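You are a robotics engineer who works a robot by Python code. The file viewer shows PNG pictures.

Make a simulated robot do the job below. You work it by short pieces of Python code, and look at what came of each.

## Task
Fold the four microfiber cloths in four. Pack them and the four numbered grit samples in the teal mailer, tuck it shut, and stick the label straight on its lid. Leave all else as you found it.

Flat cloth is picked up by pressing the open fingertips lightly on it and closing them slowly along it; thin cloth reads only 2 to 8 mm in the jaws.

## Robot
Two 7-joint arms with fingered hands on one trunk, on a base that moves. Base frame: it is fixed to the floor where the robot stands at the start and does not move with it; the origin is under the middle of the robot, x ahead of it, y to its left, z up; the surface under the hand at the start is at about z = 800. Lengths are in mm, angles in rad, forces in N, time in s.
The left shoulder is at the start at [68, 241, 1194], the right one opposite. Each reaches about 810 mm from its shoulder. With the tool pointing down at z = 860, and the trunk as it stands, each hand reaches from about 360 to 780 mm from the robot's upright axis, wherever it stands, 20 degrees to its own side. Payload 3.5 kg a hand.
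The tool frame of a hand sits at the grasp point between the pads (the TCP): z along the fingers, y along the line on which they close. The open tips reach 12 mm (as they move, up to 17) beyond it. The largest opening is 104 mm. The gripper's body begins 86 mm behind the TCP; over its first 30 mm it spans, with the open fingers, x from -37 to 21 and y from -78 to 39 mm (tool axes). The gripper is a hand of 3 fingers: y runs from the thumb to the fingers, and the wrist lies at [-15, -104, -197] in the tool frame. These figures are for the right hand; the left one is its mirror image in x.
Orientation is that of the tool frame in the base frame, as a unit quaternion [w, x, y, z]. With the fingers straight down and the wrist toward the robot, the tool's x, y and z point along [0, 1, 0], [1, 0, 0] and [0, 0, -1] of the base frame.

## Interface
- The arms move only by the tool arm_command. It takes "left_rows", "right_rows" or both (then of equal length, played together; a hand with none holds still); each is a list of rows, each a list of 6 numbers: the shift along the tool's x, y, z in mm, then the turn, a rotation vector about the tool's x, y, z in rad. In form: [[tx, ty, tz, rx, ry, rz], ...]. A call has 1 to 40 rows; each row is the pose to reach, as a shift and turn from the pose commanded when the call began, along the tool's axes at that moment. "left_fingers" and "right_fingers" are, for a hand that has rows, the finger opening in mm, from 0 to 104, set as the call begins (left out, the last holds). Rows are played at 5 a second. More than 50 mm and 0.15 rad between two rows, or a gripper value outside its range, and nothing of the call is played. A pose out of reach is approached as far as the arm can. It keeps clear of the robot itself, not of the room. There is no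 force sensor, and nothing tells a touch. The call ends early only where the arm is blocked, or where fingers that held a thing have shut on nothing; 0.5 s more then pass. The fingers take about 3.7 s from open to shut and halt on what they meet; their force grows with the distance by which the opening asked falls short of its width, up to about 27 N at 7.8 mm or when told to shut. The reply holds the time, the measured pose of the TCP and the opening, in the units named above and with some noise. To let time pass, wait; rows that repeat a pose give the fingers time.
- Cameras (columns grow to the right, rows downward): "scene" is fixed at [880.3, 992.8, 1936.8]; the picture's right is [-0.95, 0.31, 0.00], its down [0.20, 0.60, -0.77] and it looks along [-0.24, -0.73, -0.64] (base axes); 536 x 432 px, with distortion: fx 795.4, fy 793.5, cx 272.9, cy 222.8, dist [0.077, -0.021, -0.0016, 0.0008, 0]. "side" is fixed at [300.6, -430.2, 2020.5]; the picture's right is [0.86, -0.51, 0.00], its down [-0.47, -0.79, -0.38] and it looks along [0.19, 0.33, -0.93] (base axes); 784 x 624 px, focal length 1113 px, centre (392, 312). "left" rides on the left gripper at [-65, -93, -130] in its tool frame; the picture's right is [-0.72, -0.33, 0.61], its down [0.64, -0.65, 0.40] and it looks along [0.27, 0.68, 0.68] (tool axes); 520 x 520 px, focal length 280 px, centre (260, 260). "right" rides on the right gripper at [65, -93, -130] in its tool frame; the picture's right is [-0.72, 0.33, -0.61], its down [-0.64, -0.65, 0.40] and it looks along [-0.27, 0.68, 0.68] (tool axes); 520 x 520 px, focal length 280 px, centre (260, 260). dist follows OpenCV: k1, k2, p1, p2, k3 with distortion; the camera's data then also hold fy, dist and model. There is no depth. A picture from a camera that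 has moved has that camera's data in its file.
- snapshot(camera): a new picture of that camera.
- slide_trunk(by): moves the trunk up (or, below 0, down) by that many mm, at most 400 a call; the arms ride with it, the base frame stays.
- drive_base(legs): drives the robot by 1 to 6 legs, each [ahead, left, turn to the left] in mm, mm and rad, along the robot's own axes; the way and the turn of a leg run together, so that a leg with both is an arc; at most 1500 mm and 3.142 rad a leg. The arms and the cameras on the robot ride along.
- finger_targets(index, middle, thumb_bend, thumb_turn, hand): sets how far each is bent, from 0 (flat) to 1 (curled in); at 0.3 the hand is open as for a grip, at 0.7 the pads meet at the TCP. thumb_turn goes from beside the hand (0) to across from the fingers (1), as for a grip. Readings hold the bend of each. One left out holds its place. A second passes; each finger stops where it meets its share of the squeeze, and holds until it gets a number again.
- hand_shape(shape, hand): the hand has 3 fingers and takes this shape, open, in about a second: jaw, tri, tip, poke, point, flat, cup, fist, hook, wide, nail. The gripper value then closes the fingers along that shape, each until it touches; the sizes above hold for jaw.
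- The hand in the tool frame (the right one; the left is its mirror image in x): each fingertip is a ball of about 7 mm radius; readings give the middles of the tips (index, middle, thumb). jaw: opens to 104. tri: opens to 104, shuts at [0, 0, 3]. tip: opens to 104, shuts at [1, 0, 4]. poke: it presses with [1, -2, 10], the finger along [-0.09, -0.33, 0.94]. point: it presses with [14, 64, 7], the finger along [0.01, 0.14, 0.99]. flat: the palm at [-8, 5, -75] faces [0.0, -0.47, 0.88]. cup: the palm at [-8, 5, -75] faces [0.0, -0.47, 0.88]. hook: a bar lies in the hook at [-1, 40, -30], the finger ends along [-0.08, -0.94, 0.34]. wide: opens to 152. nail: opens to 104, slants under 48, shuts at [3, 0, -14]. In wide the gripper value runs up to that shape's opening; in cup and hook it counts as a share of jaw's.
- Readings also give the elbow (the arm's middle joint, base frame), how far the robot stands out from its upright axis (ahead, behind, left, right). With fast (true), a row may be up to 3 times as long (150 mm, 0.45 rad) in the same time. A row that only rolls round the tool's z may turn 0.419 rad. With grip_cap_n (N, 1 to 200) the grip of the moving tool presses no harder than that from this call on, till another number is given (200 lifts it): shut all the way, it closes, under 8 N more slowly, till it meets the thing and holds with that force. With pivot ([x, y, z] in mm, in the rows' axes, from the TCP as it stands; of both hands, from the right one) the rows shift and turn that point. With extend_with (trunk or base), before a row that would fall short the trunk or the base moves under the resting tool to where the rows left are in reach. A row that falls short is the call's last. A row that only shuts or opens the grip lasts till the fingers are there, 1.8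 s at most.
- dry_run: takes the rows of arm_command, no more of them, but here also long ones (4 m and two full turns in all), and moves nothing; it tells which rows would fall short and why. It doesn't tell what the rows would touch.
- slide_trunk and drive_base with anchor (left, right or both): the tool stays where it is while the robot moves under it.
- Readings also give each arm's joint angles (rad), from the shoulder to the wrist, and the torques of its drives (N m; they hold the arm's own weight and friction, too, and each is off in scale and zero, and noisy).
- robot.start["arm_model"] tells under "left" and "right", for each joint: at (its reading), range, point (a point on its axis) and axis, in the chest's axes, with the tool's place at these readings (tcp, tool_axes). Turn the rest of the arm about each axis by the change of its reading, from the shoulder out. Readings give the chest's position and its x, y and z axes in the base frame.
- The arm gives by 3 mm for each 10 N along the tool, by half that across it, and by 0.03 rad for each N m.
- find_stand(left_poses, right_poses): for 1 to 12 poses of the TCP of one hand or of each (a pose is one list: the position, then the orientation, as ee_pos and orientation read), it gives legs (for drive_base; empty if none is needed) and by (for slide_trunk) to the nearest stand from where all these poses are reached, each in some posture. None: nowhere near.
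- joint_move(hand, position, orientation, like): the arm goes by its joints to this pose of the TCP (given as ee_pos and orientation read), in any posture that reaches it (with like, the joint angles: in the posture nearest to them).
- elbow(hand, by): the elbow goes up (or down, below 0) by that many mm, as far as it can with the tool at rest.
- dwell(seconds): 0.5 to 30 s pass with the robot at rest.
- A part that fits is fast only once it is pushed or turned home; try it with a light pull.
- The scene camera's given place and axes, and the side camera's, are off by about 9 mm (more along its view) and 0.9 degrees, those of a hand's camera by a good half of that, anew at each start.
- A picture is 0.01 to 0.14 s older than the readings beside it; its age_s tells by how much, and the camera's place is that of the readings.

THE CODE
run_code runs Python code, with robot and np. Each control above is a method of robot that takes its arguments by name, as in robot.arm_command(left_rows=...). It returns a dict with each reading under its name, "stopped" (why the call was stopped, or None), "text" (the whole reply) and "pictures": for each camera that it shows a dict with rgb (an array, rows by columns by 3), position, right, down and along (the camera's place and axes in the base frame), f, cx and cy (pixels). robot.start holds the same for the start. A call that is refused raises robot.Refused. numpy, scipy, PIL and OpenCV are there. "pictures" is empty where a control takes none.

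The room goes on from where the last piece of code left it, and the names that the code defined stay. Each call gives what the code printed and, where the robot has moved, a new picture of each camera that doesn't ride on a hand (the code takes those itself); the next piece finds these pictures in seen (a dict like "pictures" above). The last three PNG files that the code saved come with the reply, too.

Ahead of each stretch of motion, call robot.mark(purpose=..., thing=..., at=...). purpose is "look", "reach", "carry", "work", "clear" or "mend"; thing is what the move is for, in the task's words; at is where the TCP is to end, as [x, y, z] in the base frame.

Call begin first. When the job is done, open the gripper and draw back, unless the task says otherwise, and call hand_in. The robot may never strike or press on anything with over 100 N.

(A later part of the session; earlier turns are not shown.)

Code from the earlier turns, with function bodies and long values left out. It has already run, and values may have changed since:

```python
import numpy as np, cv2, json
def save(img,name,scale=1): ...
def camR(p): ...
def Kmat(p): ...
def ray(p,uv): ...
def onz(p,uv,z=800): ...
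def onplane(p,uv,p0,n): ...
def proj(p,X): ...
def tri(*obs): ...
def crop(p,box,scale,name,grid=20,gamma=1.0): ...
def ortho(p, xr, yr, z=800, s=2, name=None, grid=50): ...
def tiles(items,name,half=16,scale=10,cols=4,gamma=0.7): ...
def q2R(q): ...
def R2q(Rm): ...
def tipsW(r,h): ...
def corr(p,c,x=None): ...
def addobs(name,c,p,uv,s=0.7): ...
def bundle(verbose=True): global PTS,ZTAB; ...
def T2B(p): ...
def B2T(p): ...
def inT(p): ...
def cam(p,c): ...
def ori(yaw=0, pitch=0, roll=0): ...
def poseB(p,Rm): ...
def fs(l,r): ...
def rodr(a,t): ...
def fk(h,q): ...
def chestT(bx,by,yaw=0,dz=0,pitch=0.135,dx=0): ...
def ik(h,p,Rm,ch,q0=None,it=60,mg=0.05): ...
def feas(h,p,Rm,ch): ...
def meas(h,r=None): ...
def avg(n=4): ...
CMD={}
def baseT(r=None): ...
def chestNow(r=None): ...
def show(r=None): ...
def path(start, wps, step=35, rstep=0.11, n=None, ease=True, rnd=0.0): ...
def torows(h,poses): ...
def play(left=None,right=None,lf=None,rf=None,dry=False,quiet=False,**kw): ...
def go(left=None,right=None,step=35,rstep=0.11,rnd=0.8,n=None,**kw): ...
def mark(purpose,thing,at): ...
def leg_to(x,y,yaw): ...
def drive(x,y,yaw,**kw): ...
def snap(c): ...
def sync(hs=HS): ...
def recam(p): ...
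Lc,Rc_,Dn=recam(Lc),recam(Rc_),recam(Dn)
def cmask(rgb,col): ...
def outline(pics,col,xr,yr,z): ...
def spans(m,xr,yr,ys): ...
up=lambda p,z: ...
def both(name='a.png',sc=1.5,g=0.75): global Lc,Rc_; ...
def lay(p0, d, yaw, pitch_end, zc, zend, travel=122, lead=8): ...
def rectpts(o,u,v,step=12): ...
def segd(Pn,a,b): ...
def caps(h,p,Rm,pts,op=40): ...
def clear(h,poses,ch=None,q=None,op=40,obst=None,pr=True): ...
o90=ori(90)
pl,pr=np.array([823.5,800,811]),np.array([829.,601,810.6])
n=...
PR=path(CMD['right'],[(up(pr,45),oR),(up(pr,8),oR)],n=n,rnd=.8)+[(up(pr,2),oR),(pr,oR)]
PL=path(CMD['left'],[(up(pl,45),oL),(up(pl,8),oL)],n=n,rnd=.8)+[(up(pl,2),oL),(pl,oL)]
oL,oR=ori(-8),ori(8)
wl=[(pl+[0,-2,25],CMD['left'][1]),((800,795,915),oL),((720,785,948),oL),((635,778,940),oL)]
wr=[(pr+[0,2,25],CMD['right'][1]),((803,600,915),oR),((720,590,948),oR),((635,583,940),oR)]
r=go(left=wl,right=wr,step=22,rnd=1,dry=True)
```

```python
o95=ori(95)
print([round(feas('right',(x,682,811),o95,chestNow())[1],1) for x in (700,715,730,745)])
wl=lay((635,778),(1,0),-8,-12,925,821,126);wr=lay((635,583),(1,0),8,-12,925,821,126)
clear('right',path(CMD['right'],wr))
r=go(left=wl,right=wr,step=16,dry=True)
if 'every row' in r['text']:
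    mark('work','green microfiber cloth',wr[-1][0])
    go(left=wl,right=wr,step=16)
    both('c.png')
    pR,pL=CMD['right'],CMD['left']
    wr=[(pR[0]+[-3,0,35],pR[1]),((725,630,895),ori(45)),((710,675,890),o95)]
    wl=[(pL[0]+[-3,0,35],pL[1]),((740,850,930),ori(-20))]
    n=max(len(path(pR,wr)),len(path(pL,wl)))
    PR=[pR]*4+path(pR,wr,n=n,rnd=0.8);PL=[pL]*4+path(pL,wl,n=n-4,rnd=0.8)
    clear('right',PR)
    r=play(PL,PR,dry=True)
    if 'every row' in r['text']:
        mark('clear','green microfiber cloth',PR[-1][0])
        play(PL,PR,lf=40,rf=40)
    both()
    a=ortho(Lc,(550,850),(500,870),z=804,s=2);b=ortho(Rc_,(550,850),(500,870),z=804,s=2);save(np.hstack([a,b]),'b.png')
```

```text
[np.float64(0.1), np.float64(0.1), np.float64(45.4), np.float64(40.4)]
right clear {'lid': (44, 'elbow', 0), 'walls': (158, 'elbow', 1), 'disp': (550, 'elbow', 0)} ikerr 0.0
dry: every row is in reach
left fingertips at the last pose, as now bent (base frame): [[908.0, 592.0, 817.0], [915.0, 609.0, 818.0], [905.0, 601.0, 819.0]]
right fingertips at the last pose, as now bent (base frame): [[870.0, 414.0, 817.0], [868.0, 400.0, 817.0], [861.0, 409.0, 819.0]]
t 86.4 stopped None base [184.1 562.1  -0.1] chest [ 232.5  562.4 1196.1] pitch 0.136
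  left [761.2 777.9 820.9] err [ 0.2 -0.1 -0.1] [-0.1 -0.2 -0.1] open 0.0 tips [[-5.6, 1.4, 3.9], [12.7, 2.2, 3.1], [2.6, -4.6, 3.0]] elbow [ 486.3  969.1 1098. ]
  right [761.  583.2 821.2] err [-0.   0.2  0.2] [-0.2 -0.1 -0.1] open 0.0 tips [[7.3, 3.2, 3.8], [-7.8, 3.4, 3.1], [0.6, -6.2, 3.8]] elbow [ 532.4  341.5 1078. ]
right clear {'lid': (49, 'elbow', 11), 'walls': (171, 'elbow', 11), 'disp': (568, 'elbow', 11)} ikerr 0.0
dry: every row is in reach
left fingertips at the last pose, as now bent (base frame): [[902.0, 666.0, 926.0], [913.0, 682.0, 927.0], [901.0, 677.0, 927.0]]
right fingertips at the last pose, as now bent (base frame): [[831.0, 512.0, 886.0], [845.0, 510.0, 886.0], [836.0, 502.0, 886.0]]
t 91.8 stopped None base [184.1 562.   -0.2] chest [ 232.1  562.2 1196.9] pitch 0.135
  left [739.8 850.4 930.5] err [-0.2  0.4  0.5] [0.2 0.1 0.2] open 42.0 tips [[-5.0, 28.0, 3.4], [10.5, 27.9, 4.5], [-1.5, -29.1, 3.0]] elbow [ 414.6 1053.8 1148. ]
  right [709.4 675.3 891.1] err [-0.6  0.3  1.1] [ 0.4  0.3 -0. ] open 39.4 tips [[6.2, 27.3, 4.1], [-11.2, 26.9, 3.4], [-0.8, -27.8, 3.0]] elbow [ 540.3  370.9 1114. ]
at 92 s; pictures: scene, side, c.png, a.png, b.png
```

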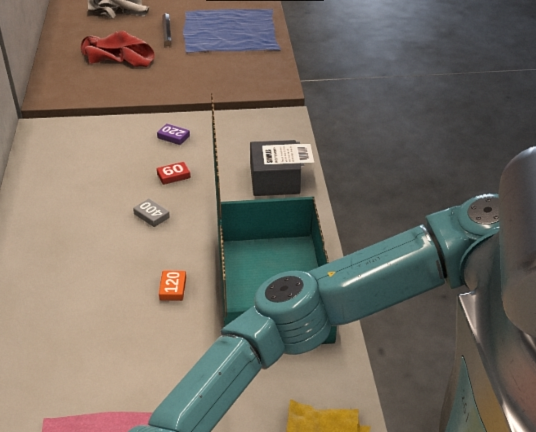

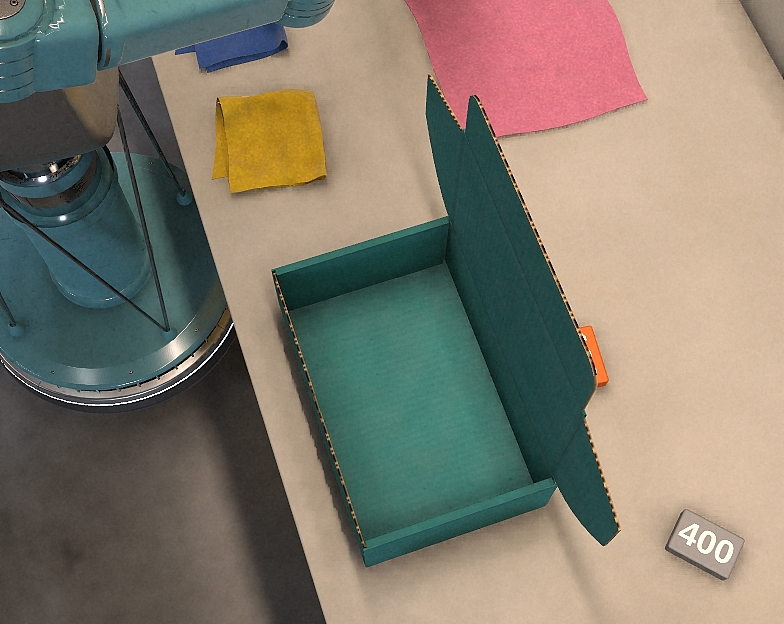

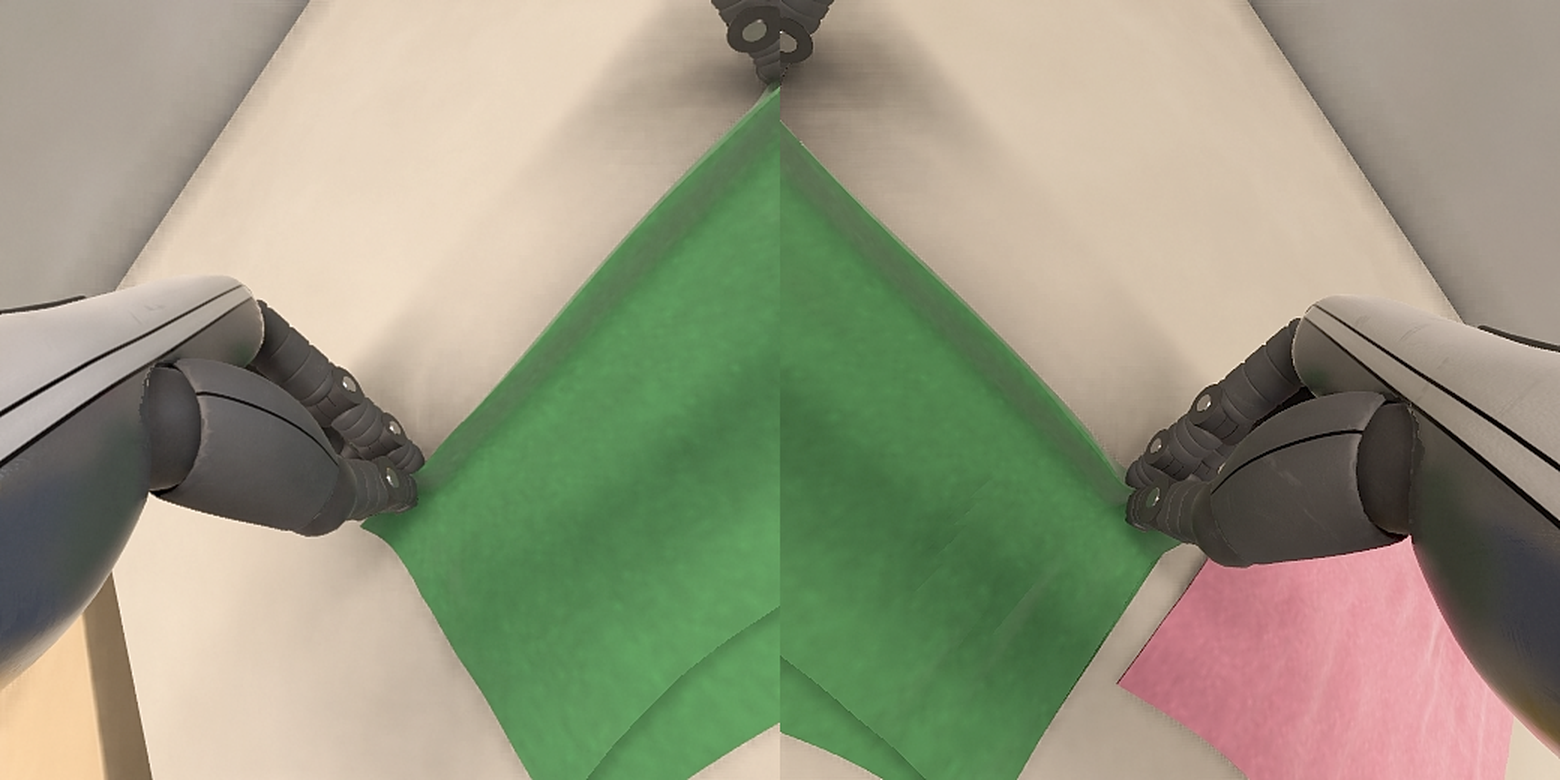

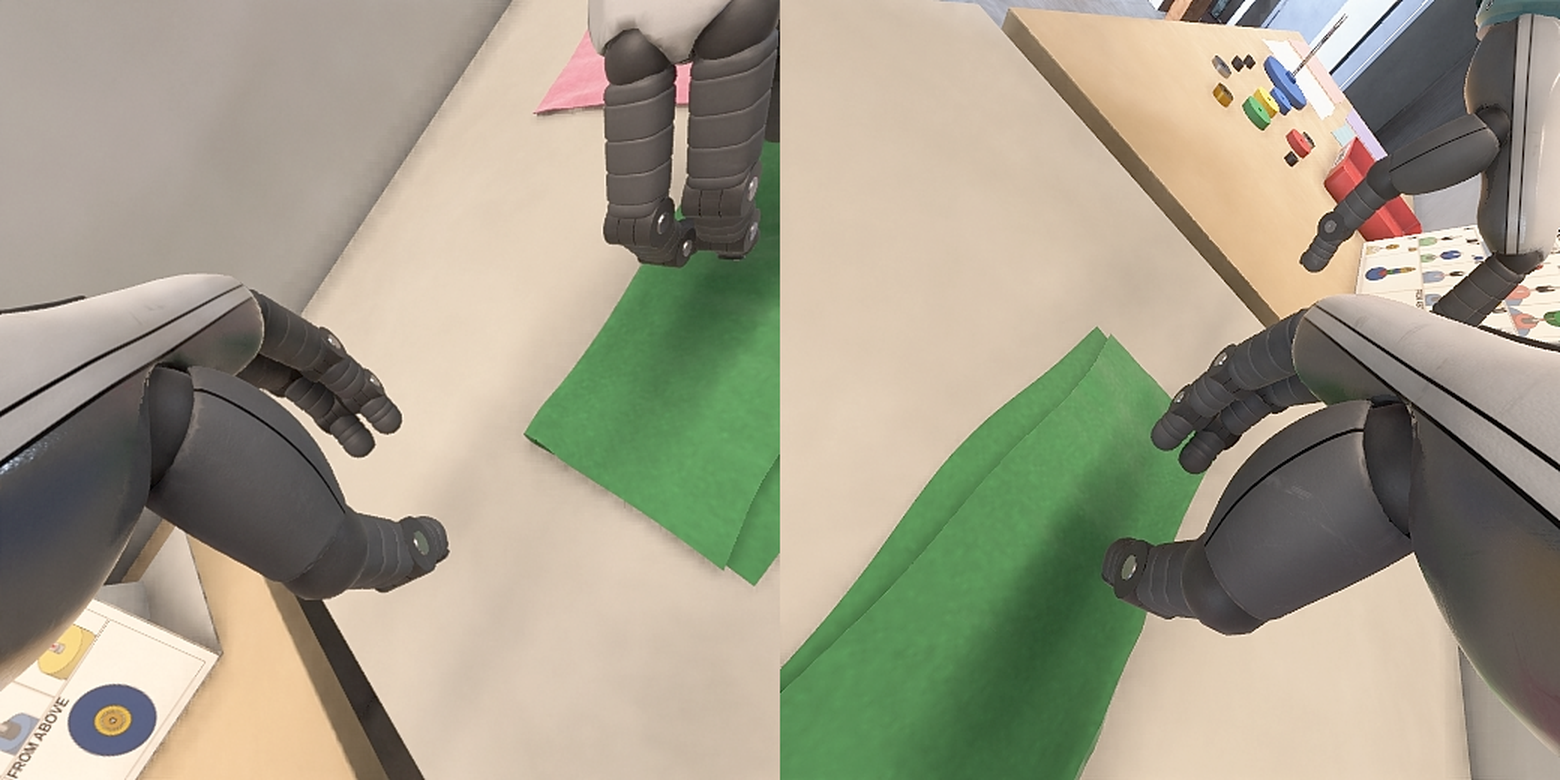

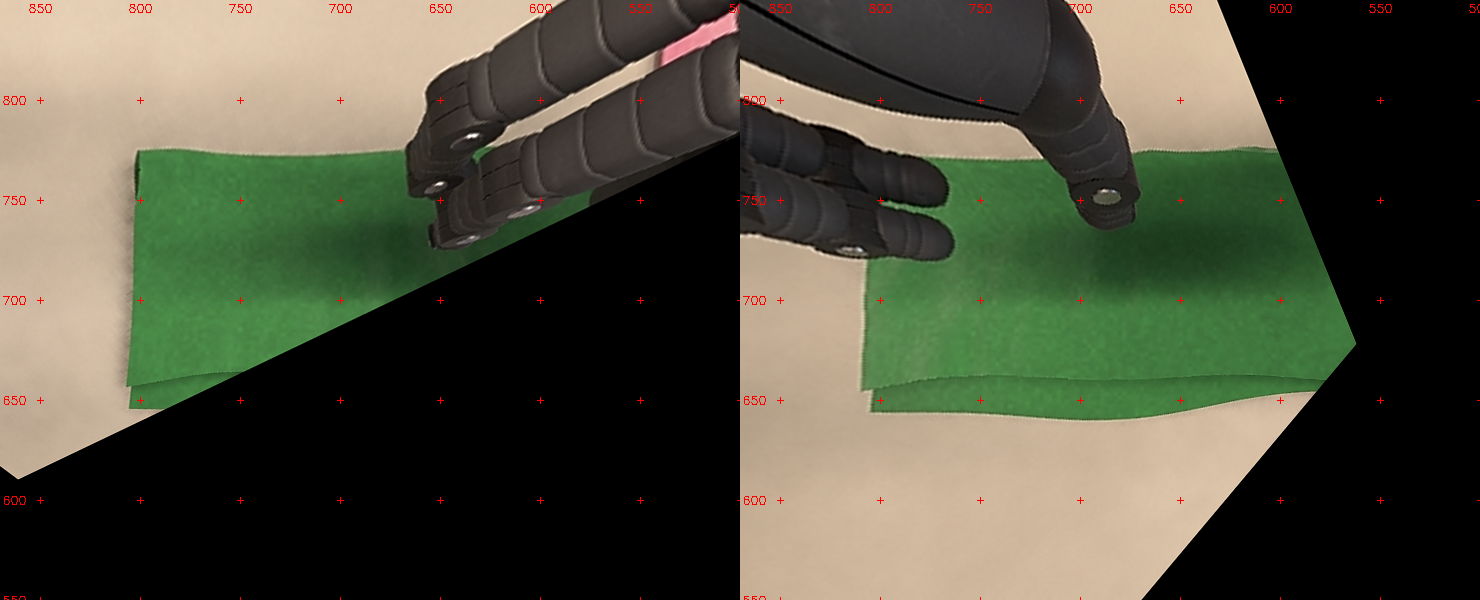

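```python
p=np.array([714,679.5,811.0])
w=[(up(p,12),o95),(up(p,3),o95),(p,o95)]
PR=path(CMD['right'],w[:1],step=22)+w[1:]
r=play(right=PR,dry=True)
if 'every row' in r['text']:
    mark('reach','green microfiber cloth',p)
    play(right=PR)
    mark('work','green microfiber cloth',p)
    play(right=[(p,o95)],rf=0)
    both('c.png')
    w=[((712,679,850),o95),((690,678,935),o95),((600,672,955),o90),((495,668,948),o90)]
    PR=path(CMD['right'],w,step=22,rnd=1.0)
    w2=lay((495,668),(0,1),90,-15,926,826,130,lead=6)
    PR2=path(PR[-1],w2,step=16,rnd=0.8)
    clear('right',PR+PR2)
    r=play(right=PR+PR2,dry=True)
    if 'every row' in r['text']: play(right=PR)
    both()
```

```text
dry: every row is in reach
right fingertips at the last pose, as now bent (base frame): [[840.0, 539.0, 807.0], [857.0, 537.0, 807.0], [839.0, 484.0, 808.0]]
t 93.4 stopped None base [184.1 562.   -0.2] chest [ 231.8  562.  1197. ] pitch 0.135
  left [739.5 850.1 930.9] err [-0.5  0.1  0.9] [0.2 0.1 0.2] open 42.0 tips [[-5.0, 28.0, 3.4], [10.5, 27.9, 4.5], [-1.5, -29.1, 3.0]] elbow [ 414.6 1053.8 1148. ]
  right [713.9 680.  813. ] err [-0.1  0.5  2. ] [ 0.4  0.2 -0.1] open 39.6 tips [[6.2, 27.3, 4.1], [-11.2, 26.9, 3.4], [-0.8, -27.8, 3.0]] elbow [ 516.   425.9 1086. ]
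t 96.4 stopped None base [184.1 562.1  -0.1] chest [ 232.   562.2 1196.9] pitch 0.135
  left [739.5 850.3 930.7] err [-0.5  0.3  0.7] [0.2 0.1 0.2] open 42.0 tips [[-5.0, 28.0, 3.4], [10.5, 27.9, 4.5], [-1.5, -29.1, 3.0]] elbow [ 414.6 1053.8 1148. ]
  right [714.8 680.9 813.9] err [0.8 1.4 2.9] [ 0.2  0.  -0.1] open 0.0 tips [[6.9, 3.0, 4.0], [-6.9, 2.4, 3.9], [1.3, -13.2, 4.2]] elbow [ 515.5  427.9 1088. ]
right clear {'lid': (52, 'elbow', 17), 'walls': (192, 'elbow', 18), 'disp': (571, 'elbow', 17)} ikerr 33.6
dry: every row is in reach
right fingertips at the last pose, as now bent (base frame): [[648.0, 676.0, 822.0], [661.0, 674.0, 822.0], [650.0, 661.0, 826.0]]
t 100.3 stopped None base [184.1 562.1  -0.1] chest [ 232.7  562.2 1196.3] pitch 0.136
  left [740.  850.3 930.3] err [-0.   0.3  0.3] [0.2 0.1 0.2] open 42.0 tips [[-5.0, 28.0, 3.4], [10.5, 27.9, 4.5], [-1.5, -29.1, 3.0]] elbow [ 414.6 1053.8 1147. ]
  right [495.3 668.4 948.4] err [0.3 0.4 0.4] [-0.   0.3  0.2] open 0.0 tips [[6.9, 3.0, 4.0], [-6.9, 2.4, 3.9], [1.3, -13.2, 4.2]] elbow [ 551.3  287.3 1156. ]
at 101 s; pictures: scene, side, c.png, a.png
```

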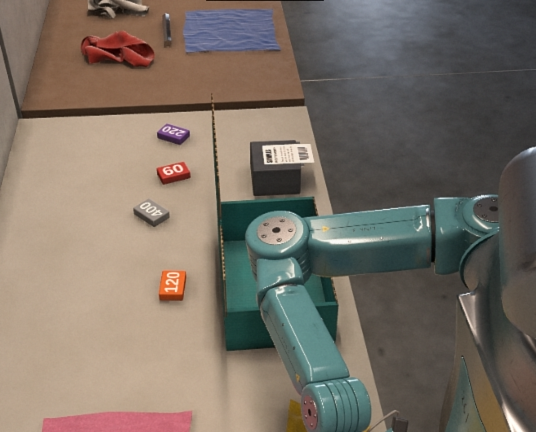

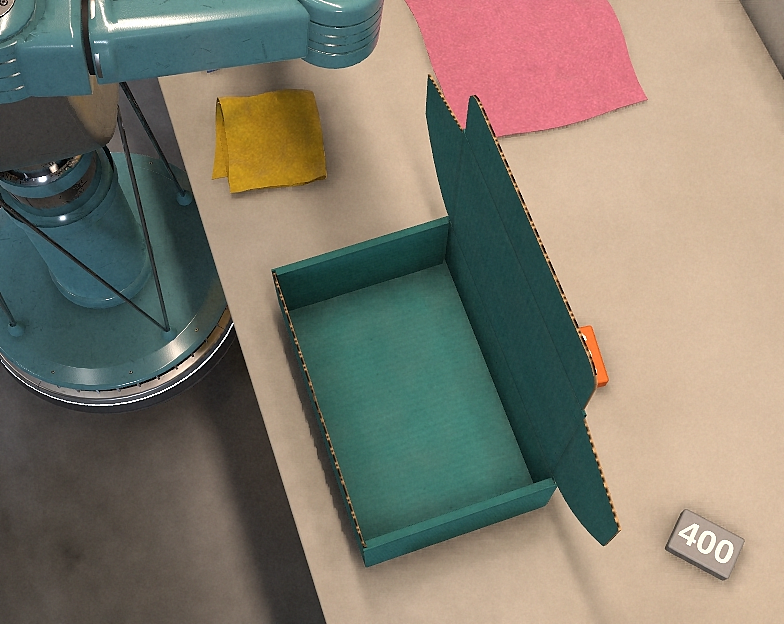

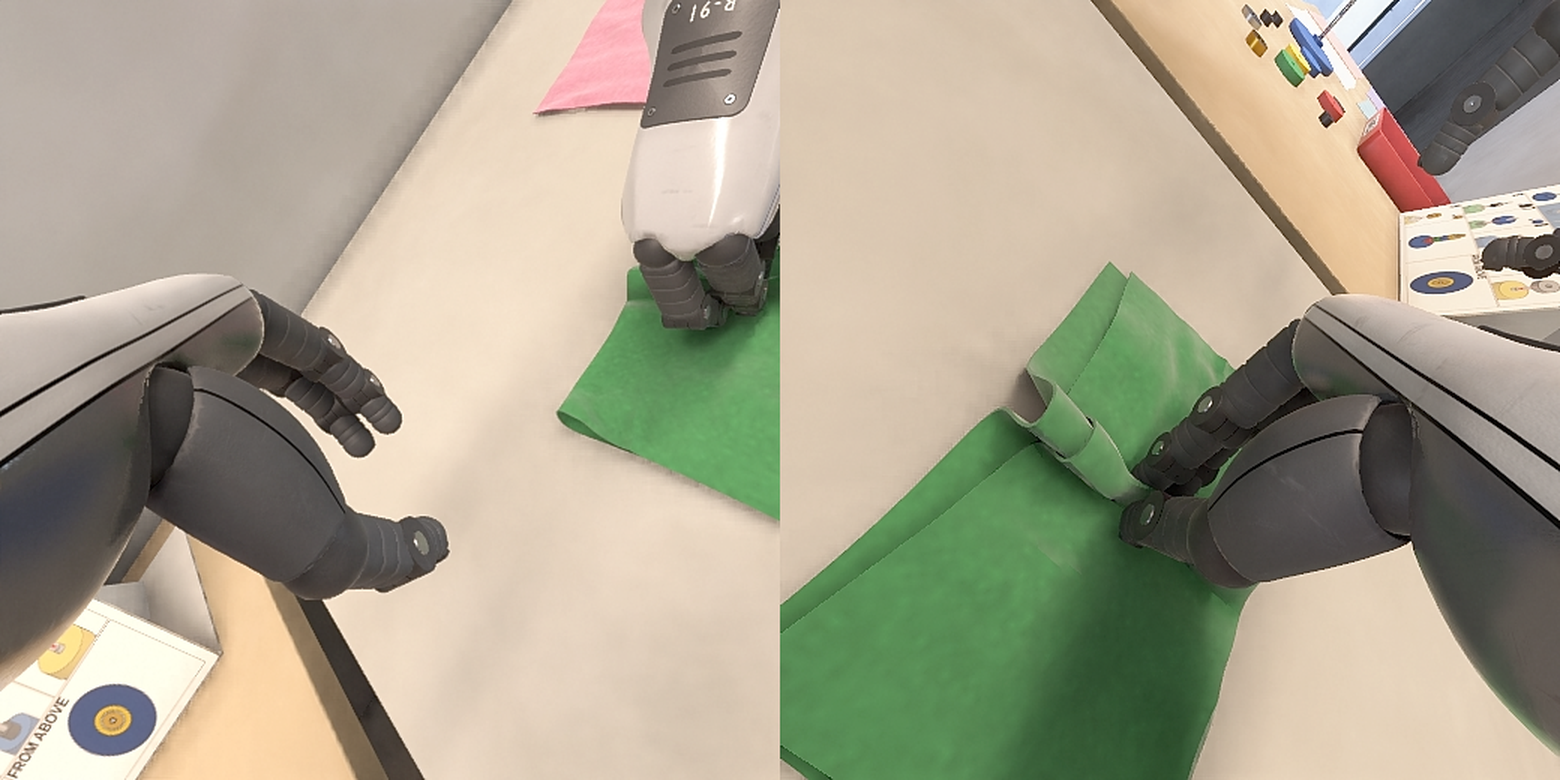

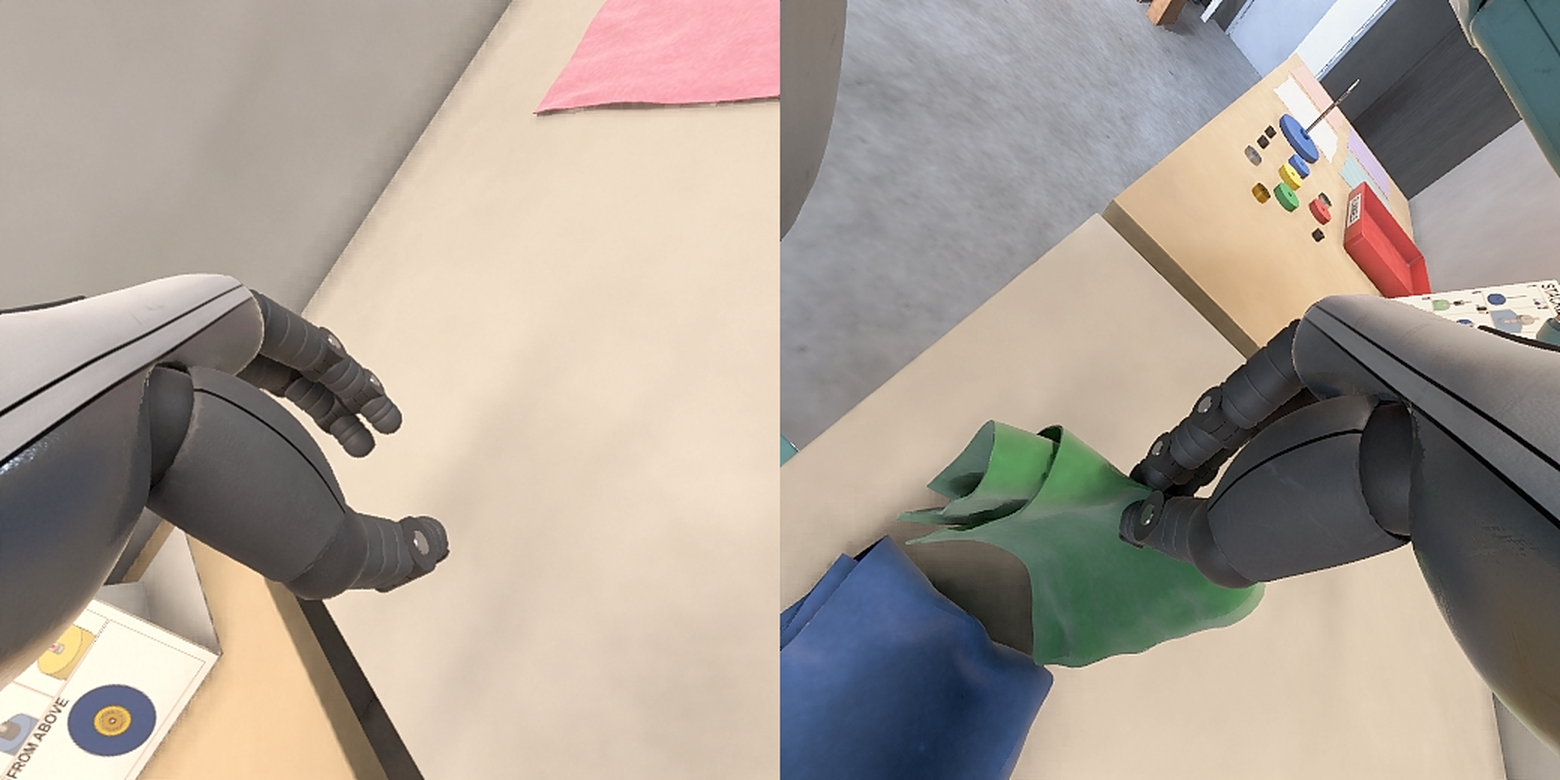

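```python
w2=lay((497,676),(0,1),90,-12,927,826,130,lead=6)
PR2=path(CMD['right'],w2,step=16,rnd=0.8)
r=play(right=PR2,dry=True)
if 'every row' in r['text']:
    mark('work','green microfiber cloth',w2[-1][0])
    play(right=PR2)
both()
for b in [(184,630,-15),(184,610,-12),(190,640,-15)]:
    ch=chestT(*b)
    print(b,[round(feas(h,p,o,ch)[1],1) for h,p,o in [('right',(826,322,811),ori(5)),('left',(833,508,811),ori(-10)),('right',(700,480,811),ori(95))]])
    clear('right',[((826,322,z),ori(5)) for z in (900,860,811)],ch=ch,q=[.9,.3,0.5,1.2,0,-1,0.5])
```

```text
dry: every row is in reach
right fingertips at the last pose, as now bent (base frame): [[652.0, 684.0, 822.0], [665.0, 682.0, 822.0], [654.0, 669.0, 825.0]]
t 103.8 stopped None base [184.1 562.1  -0.1] chest [ 232.3  562.1 1197. ] pitch 0.135
  left [739.9 850.2 930.4] err [-0.1  0.2  0.4] [0.2 0.1 0.2] open 42.0 tips [[-5.0, 28.0, 3.4], [10.5, 27.9, 4.5], [-1.5, -29.1, 3.0]] elbow [ 414.6 1053.8 1148. ]
  right [497.2 806.4 826.9] err [0.2 0.4 0.9] [-0. -0. -0.] open 0.0 tips [[6.2, 1.5, 4.3], [-6.9, 2.4, 3.9], [1.3, -13.2, 4.2]] elbow [ 485.4  467.4 1067. ]
(184, 630, -15) [np.float64(0.1), np.float64(0.1), np.float64(0.1)]
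right clear {'lid': (22, 'fore', 1), 'walls': (141, 'wrist', 2), 'disp': (582, 'wrist', 2)} ikerr 0.2
(184, 610, -12) [np.float64(0.0), np.float64(0.1), np.float64(0.2)]
right clear {'lid': (18, 'fore', 0), 'walls': (135, 'elbow', 1), 'disp': (570, 'elbow', 0)} ikerr 0.1
(190, 640, -15) [np.float64(0.1), np.float64(0.1), np.float64(0.0)]
right clear {'lid': (23, 'fore', 1), 'walls': (141, 'wrist', 2), 'disp': (582, 'wrist', 2)} ikerr 0.1
at 104 s; pictures: scene, side, a.png
```

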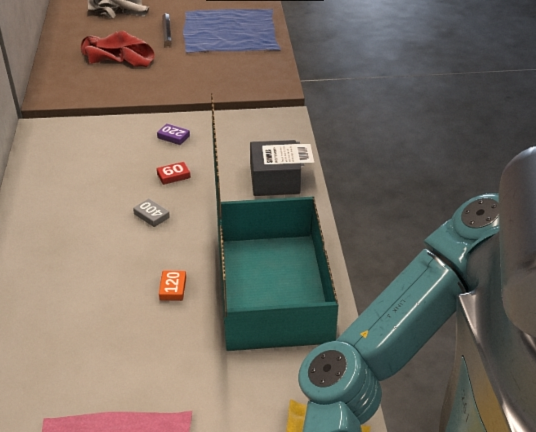

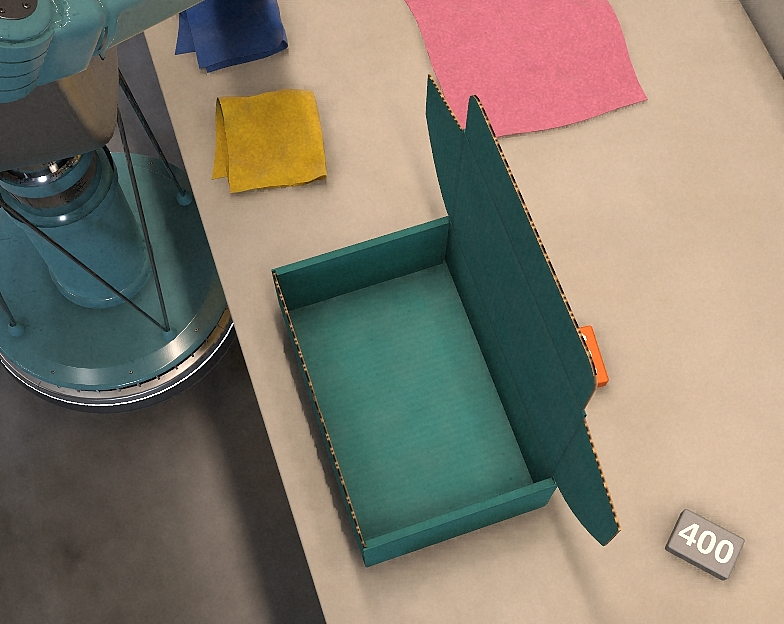

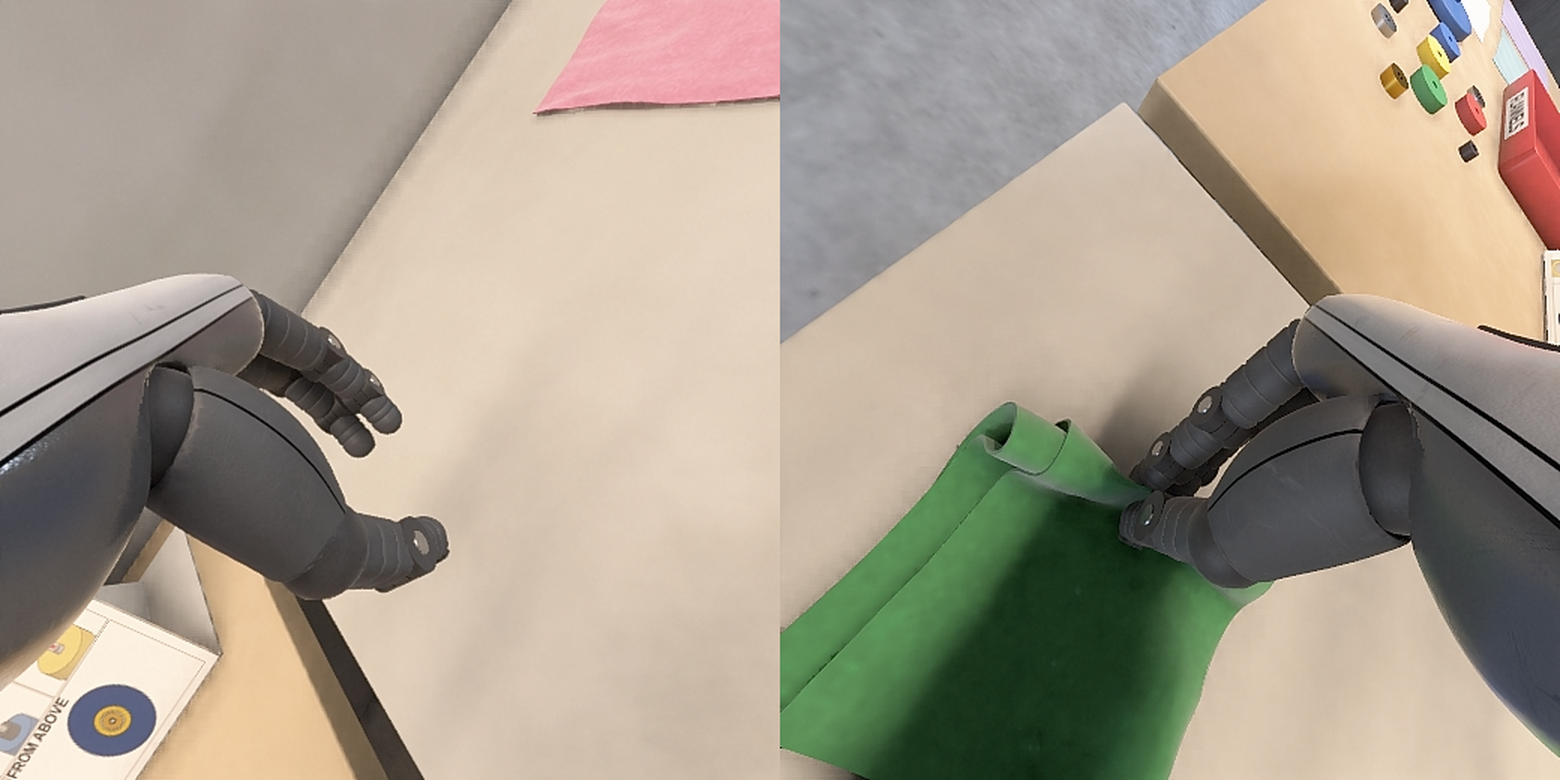

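```python
pR=CMD['right']
wr=[(pR[0]+[0,0,40],pR[1]),((540,770,915),ori(75))]
PR=[pR]*4+path(pR,wr,rnd=0.8)
r=play(right=PR,dry=True)
if 'every row' in r['text']:
    mark('clear','green microfiber cloth',PR[-1][0]);play(right=PR,rf=40)
    Rg=snap('right');ortho(Rg,(350,650),(500,870),z=808,s=2,name='b.png')
    mark('reach','pink microfiber cloth',(826,322,811))
    drive(184,630,-15)
    oL,oR=ori(-9),ori(6)
    pl,pr=np.array([833,509,811.]),np.array([826.,320,810.6])
    wr=[((740,520,910),ori(30)),((815,380,880),oR),(up(pr,35),oR),(up(pr,8),oR)]
    wl=[((830,620,900),oL),(up(pl,40),oL),(up(pl,8),oL)]
    n=max(len(path(CMD['right'],wr)),len(path(CMD['left'],wl)))
    PR=path(CMD['right'],wr,n=n,rnd=.8)+[(up(pr,2),oR),(pr,oR)]
    PL=path(CMD['left'],wl,n=n,rnd=.8)+[(up(pl,2),oL),(pl,oL)]
    clear('right',PR);print([round(np.linalg.norm(a[0]-b[0])) for a,b in zip(PL,PR)])
    r=play(PL,PR,dry=True)
both()
```

```text
dry: every row is in reach
right fingertips at the last pose, as now bent (base frame): [[687.0, 641.0, 912.0], [699.0, 637.0, 912.0], [685.0, 626.0, 912.0]]
t 107.0 stopped None base [184.1 562.   -0.1] chest [ 232.5  562.2 1196.8] pitch 0.135
  left [739.9 850.3 930.3] err [-0.1  0.3  0.3] [0.2 0.1 0.2] open 42.0 tips [[-5.0, 28.0, 3.4], [10.5, 27.9, 4.5], [-1.5, -29.1, 3.0]] elbow [ 414.6 1053.8 1148. ]
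  right [540.6 770.  916. ] err [0.6 0.  1. ] [ 0.   0.1 -0.1] open 40.6 tips [[5.8, 27.0, 3.7], [-10.3, 26.3, 4.3], [0.3, -28.8, 2.8]] elbow [ 530.8  386.2 1094. ]
t 108.5 stopped None base [181.2 633.4 -15. ] chest [ 229.9  616.3 1196.8] pitch 0.135
  left [794.8 762.6 930.6] err [0. 0. 0.] [0. 0. 0.] open 42.0 tips [[-5.0, 28.0, 3.4], [10.5, 27.9, 4.5], [-1.5, -29.1, 3.0]] elbow [ 533.5 1043.9 1148. ]
  right [581.5 737.1 915.8] err [0. 0. 0.] [0. 0. 0.] open 40.6 tips [[5.8, 27.0, 3.7], [-10.3, 26.3, 4.3], [0.3, -28.8, 2.8]] elbow [ 473.   369.5 1094. ]
right clear {'lid': (2, 'fore', 15), 'walls': (137, 'fore', 18), 'disp': (531, 'elbow', 10)} ikerr 0.1
[208, 194, 181, 169, 158, 148, 140, 134, 131, 133, 137, 143, 152, 166, 180, 189, 189, 189, 189]
dry: every row is in reach
left fingertips at the last pose, as now bent (base frame): [[946.0, 304.0, 807.0], [952.0, 320.0, 807.0], [895.0, 329.0, 808.0]]
right fingertips at the last pose, as now bent (base frame): [[903.0, 139.0, 807.0], [901.0, 122.0, 807.0], [847.0, 140.0, 808.0]]
at 108 s; pictures: scene, side, b.png, a.png
```

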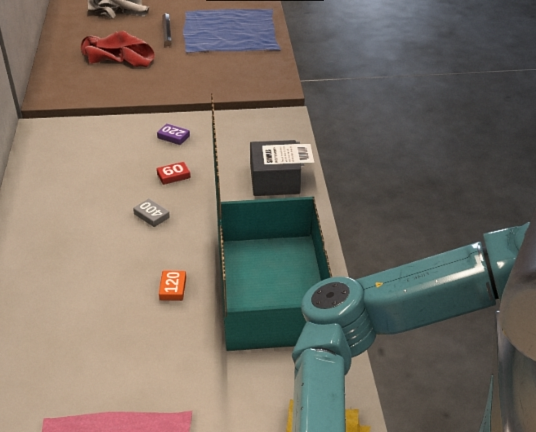

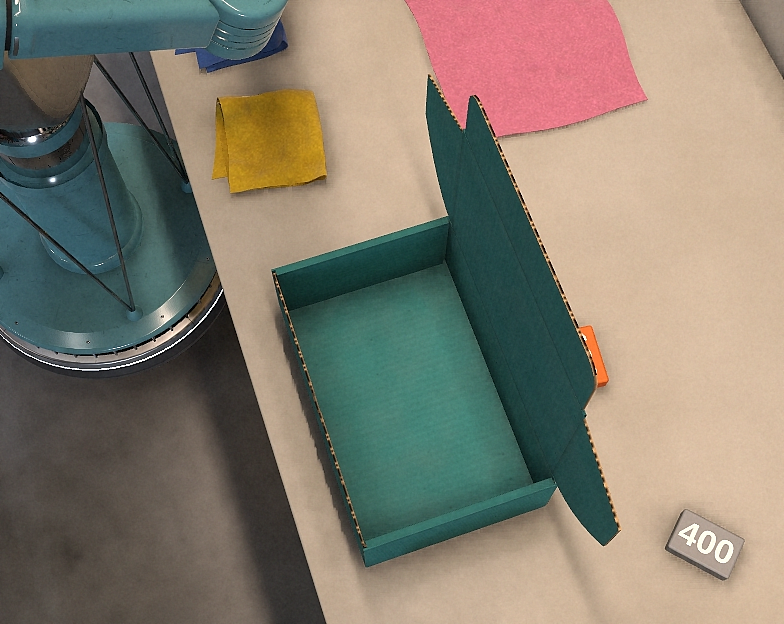

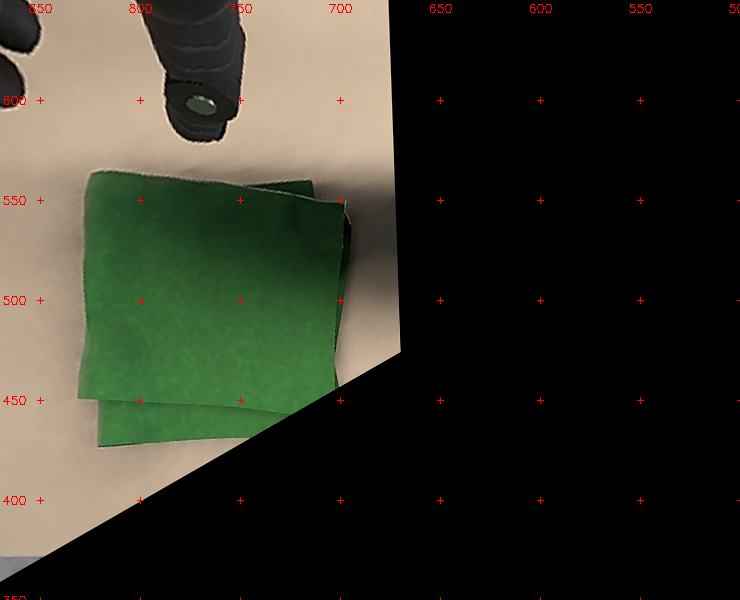

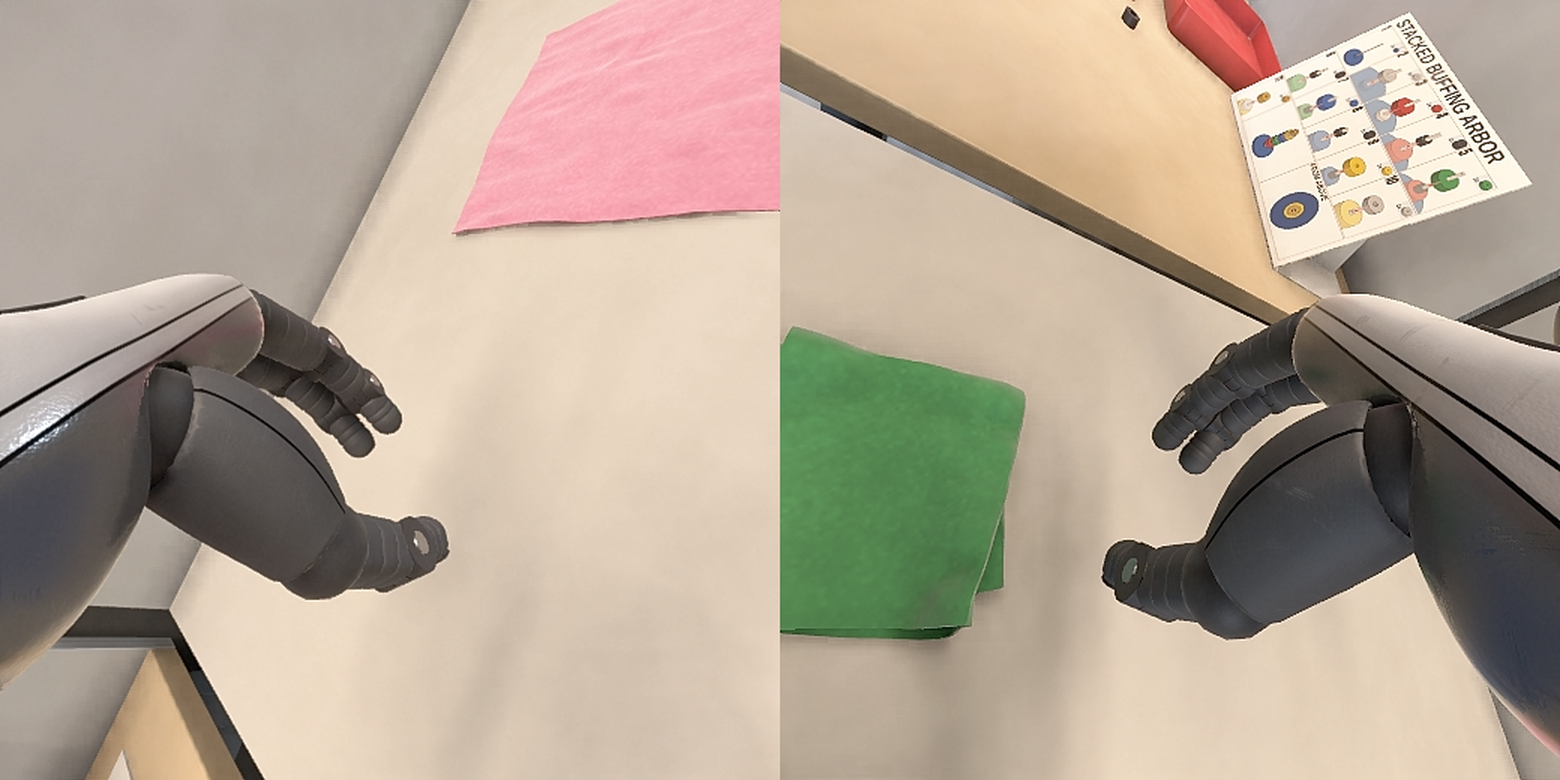

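```python
oL,oR=ori(-10),ori(4)
pl,pr=np.array([833,513,811.]),np.array([826.5,327,810.6])
wr=[((720,530,910),ori(30)),((820,385,850),oR)]
wl=[((825,700,905),ori(-20)),((830,580,850),oL)]
n=len(path(CMD['right'],wr))
PR=path(CMD['right'],wr,n=n,rnd=.8);PL=[CMD['left']]*3+path(CMD['left'],wl,n=n-3,rnd=.8)
clear('right',PR);print([round(np.linalg.norm(a[0]-b[0])) for a,b in zip(PL,PR)])
r=play(PL,PR,dry=True)
if 'every row' in r['text']:
    play(PL,PR)
    PR=path(CMD['right'],[(up(pr,22),oR),(up(pr,8),oR)],n=5,rnd=.5)+[(up(pr,2),oR),(pr,oR)]
    PL=path(CMD['left'],[(up(pl,22),oL),(up(pl,8),oL)],n=5,rnd=.5)+[(up(pl,2),oL),(pl,oL)]
    print(clear('right',PR)[3]);r=play(PL,PR,dry=True)
```

```text
right clear {'lid': (46, 'fore', 13), 'walls': (149, 'elbow', 10), 'disp': (528, 'elbow', 9)} ikerr 0.0
[208, 197, 193, 191, 190, 191, 191, 190, 187, 186, 187, 190, 194, 195]
dry: every row is in reach
left fingertips at the last pose, as now bent (base frame): [[957.0, 374.0, 846.0], [964.0, 390.0, 846.0], [908.0, 400.0, 847.0]]
right fingertips at the last pose, as now bent (base frame): [[911.0, 203.0, 846.0], [909.0, 186.0, 846.0], [855.0, 205.0, 847.0]]
t 111.8 stopped None base [181.2 633.6 -15. ] chest [ 229.8  616.6 1197. ] pitch 0.135
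  left [829.4 580.6 849.1] err [-0.6  0.6 -0.9] [ 0.1 -0.1 -0. ] open 42.0 tips [[-5.0, 28.0, 3.4], [10.5, 27.9, 4.5], [-1.5, -29.1, 3.0]] elbow [ 594.3  854.5 1088. ]
  right [819.6 385.  850.1] err [-0.4  0.   0.1] [-0.2 -0.1  0. ] open 40.6 tips [[5.8, 27.0, 3.7], [-10.3, 26.3, 4.3], [0.3, -28.8, 2.8]] elbow [ 453.1  278.1 1092. ]
right clear {'lid': (10, 'fore', 3), 'walls': (143, 'fore', 6), 'disp': (547, 'elbow', 1)} ikerr 0.2
[[ 204.   443.8 1194.3]
 [ 186.7  379.1 1194.3]
 [ 262.7  345.2 1159. ]
 [ 453.9  290.9 1082. ]
 [ 541.1  277.2 1051.1]
 [ 723.4  304.8 1008. ]
 [ 756.4  307.   964. ]]
dry: every row is in reach
left fingertips at the last pose, as now bent (base frame): [[946.0, 308.0, 807.0], [953.0, 323.0, 807.0], [896.0, 334.0, 808.0]]
right fingertips at the last pose, as now bent (base frame): [[905.0, 145.0, 807.0], [903.0, 128.0, 807.0], [849.0, 147.0, 808.0]]
at 112 s; pictures: scene, side
```

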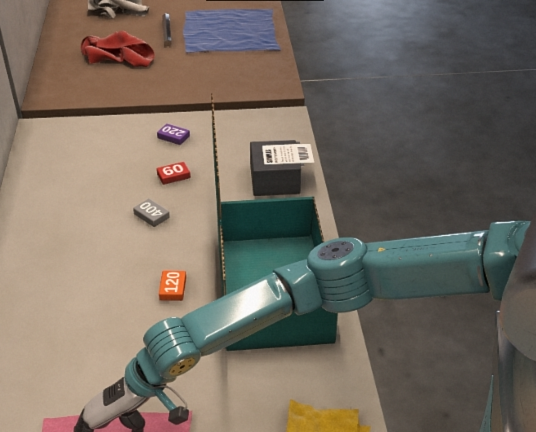

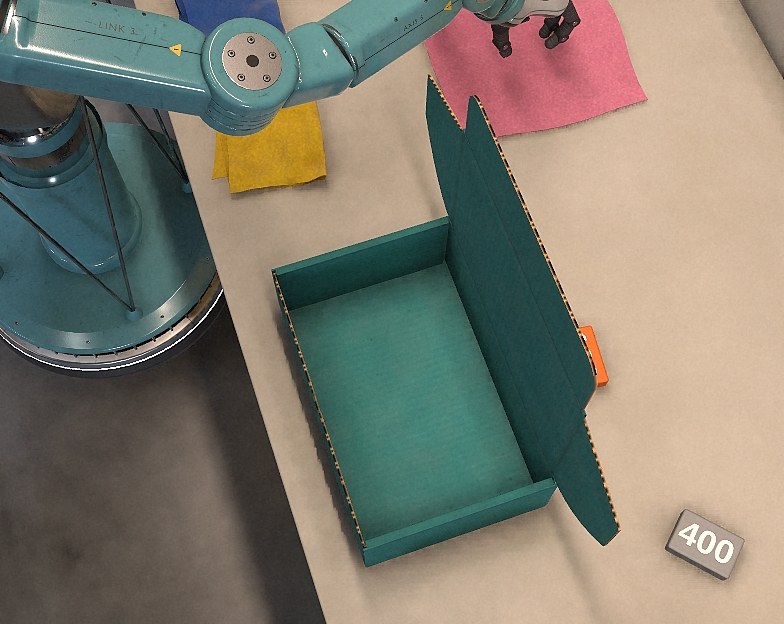

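```python
play(PL,PR)
Dn=snap('side');crop(Dn,(340,0,660,200),3,'b.png')
mark('work','pink microfiber cloth',pr)
play(left=[(pl,oL)],right=[(pr,oR)],lf=0,rf=0)
wl=[(pl+[0,0,25],oL),((812,560,915),oL),((730,610,950),oL),((635,622,945),oL)]
wr=[(pr+[0,4,25],oR),((808,378,915),oR),((728,428,950),oR),((635,440,945),oR)]
clear('right',path(CMD['right'],wr,22))
r=go(left=wl,right=wr,step=22,rnd=1,dry=True)
if 'every row' in r['text']:
    go(left=wl,right=wr,step=22,rnd=1);both()
```

```text
t 113.6 stopped None base [181.2 633.6 -15. ] chest [ 229.3  616.6 1197.2] pitch 0.134
  left [833.3 513.2 812.5] err [0.3 0.2 1.5] [ 0.1 -0.1 -0. ] open 42.0 tips [[-5.0, 28.0, 3.4], [11.2, 27.7, 3.0], [0.3, -28.8, 2.8]] elbow [ 578.9  770.3 1073. ]
  right [826.6 327.5 812.1] err [0.1 0.5 1.5] [-0.2 -0.1  0. ] open 40.6 tips [[5.8, 27.0, 3.7], [-10.3, 26.3, 4.3], [0.3, -28.8, 2.8]] elbow [ 453.4  290.5 1081. ]
STOPPED t: 116.2
left_ee_pos: [924.0, 322.9, 814.4]
left_orientation: [0.001, 0.831, 0.557, 0.002]
left_opening: 0.0
left_shape: jaw
left_bend: [0.69, 0.71, 0.7, 1.0]
left_fingertips: [[-8.5, 4.3, 6.4], [11.4, 2.8, 5.3], [1.4, 6.3, 0.2]]
left_joint angles: [1.285, 0.089, -1.435, 0.888, 0.599, -1.025, 1.114]
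left_joint torques: [13.51, -1.23, 3.01, 2.54, -0.01, 0.0, 0.25]
left_elbow: [731.0, 629.0, 1074.0]
right_ee_pos: [878.3, 144.0, 813.4]
right_orientation: [0.002, 0.756, 0.654, -0.001]
right_opening: 0.0
right_shape: jaw
right_bend: [0.71, 0.71, 0.7, 1.0]
right_fingertips: [[5.5, 1.8, 3.9], [-9.9, 0.2, 4.1], [-0.6, -7.3, 3.5]]
right_joint angles: [1.299, 0.145, -1.285, 0.574, 1.08, -0.707, 0.129]
t 116.2 stopped stopped in row 1 (left hand): the held thing left the tool; the commanded pose is now the measured one base [181.2 633.6 -15. ] chest [ 229.4  616.8 1197. ] pitch 0.135
  left [833.8 512.7 814.4] err [ 0.8 -0.3  3.4] [ 0.1 -0.2 -0. ] open 0.0 tips [[-8.5, 4.3, 6.4], [11.4, 2.8, 5.3], [1.4, 6.3, 0.2]] elbow [ 579.9  770.5 1074. ]
  right [827.3 328.1 813.4] err [0.8 1.1 2.8] [-0.2 -0.1  0. ] open 0.0 tips [[5.5, 1.8, 3.9], [-9.9, 0.2, 4.1], [-0.6, -7.3, 3.5]] elbow [ 454.4  290.7 1082. ]
right clear {'lid': (12, 'fore', 1), 'walls': (145, 'elbow', 15), 'disp': (462, 'elbow', 15)} ikerr 0.0
dry: every row is in reach
left fingertips at the last pose, as now bent (base frame): [[752.0, 465.0, 942.0], [757.0, 483.0, 943.0], [762.0, 470.0, 947.0]]
right fingertips at the last pose, as now bent (base frame): [[718.0, 302.0, 942.0], [713.0, 284.0, 942.0], [708.0, 296.0, 943.0]]
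t 120.5 stopped None base [181.2 633.6 -15. ] chest [ 229.8  616.5 1197.2] pitch 0.135
  left [635.2 621.6 945.5] err [ 0.2 -0.4  0.5] [ 0.1 -0.1  0.1] open 0.0 tips [[-11.6, 3.3, 4.0], [12.7, -1.0, 3.5], [1.1, 4.1, -2.8]] elbow [ 587.   925.6 1100. ]
  right [635.2 441.2 946. ] err [0.2 1.2 1. ] [-0.1 -0.2  0. ] open 0.0 tips [[6.8, 2.1, 3.4], [-12.4, 0.1, 3.6], [0.5, -6.0, 2.7]] elbow [ 395.   178.4 1105. ]
at 121 s; pictures: scene, side, b.png, a.png
```

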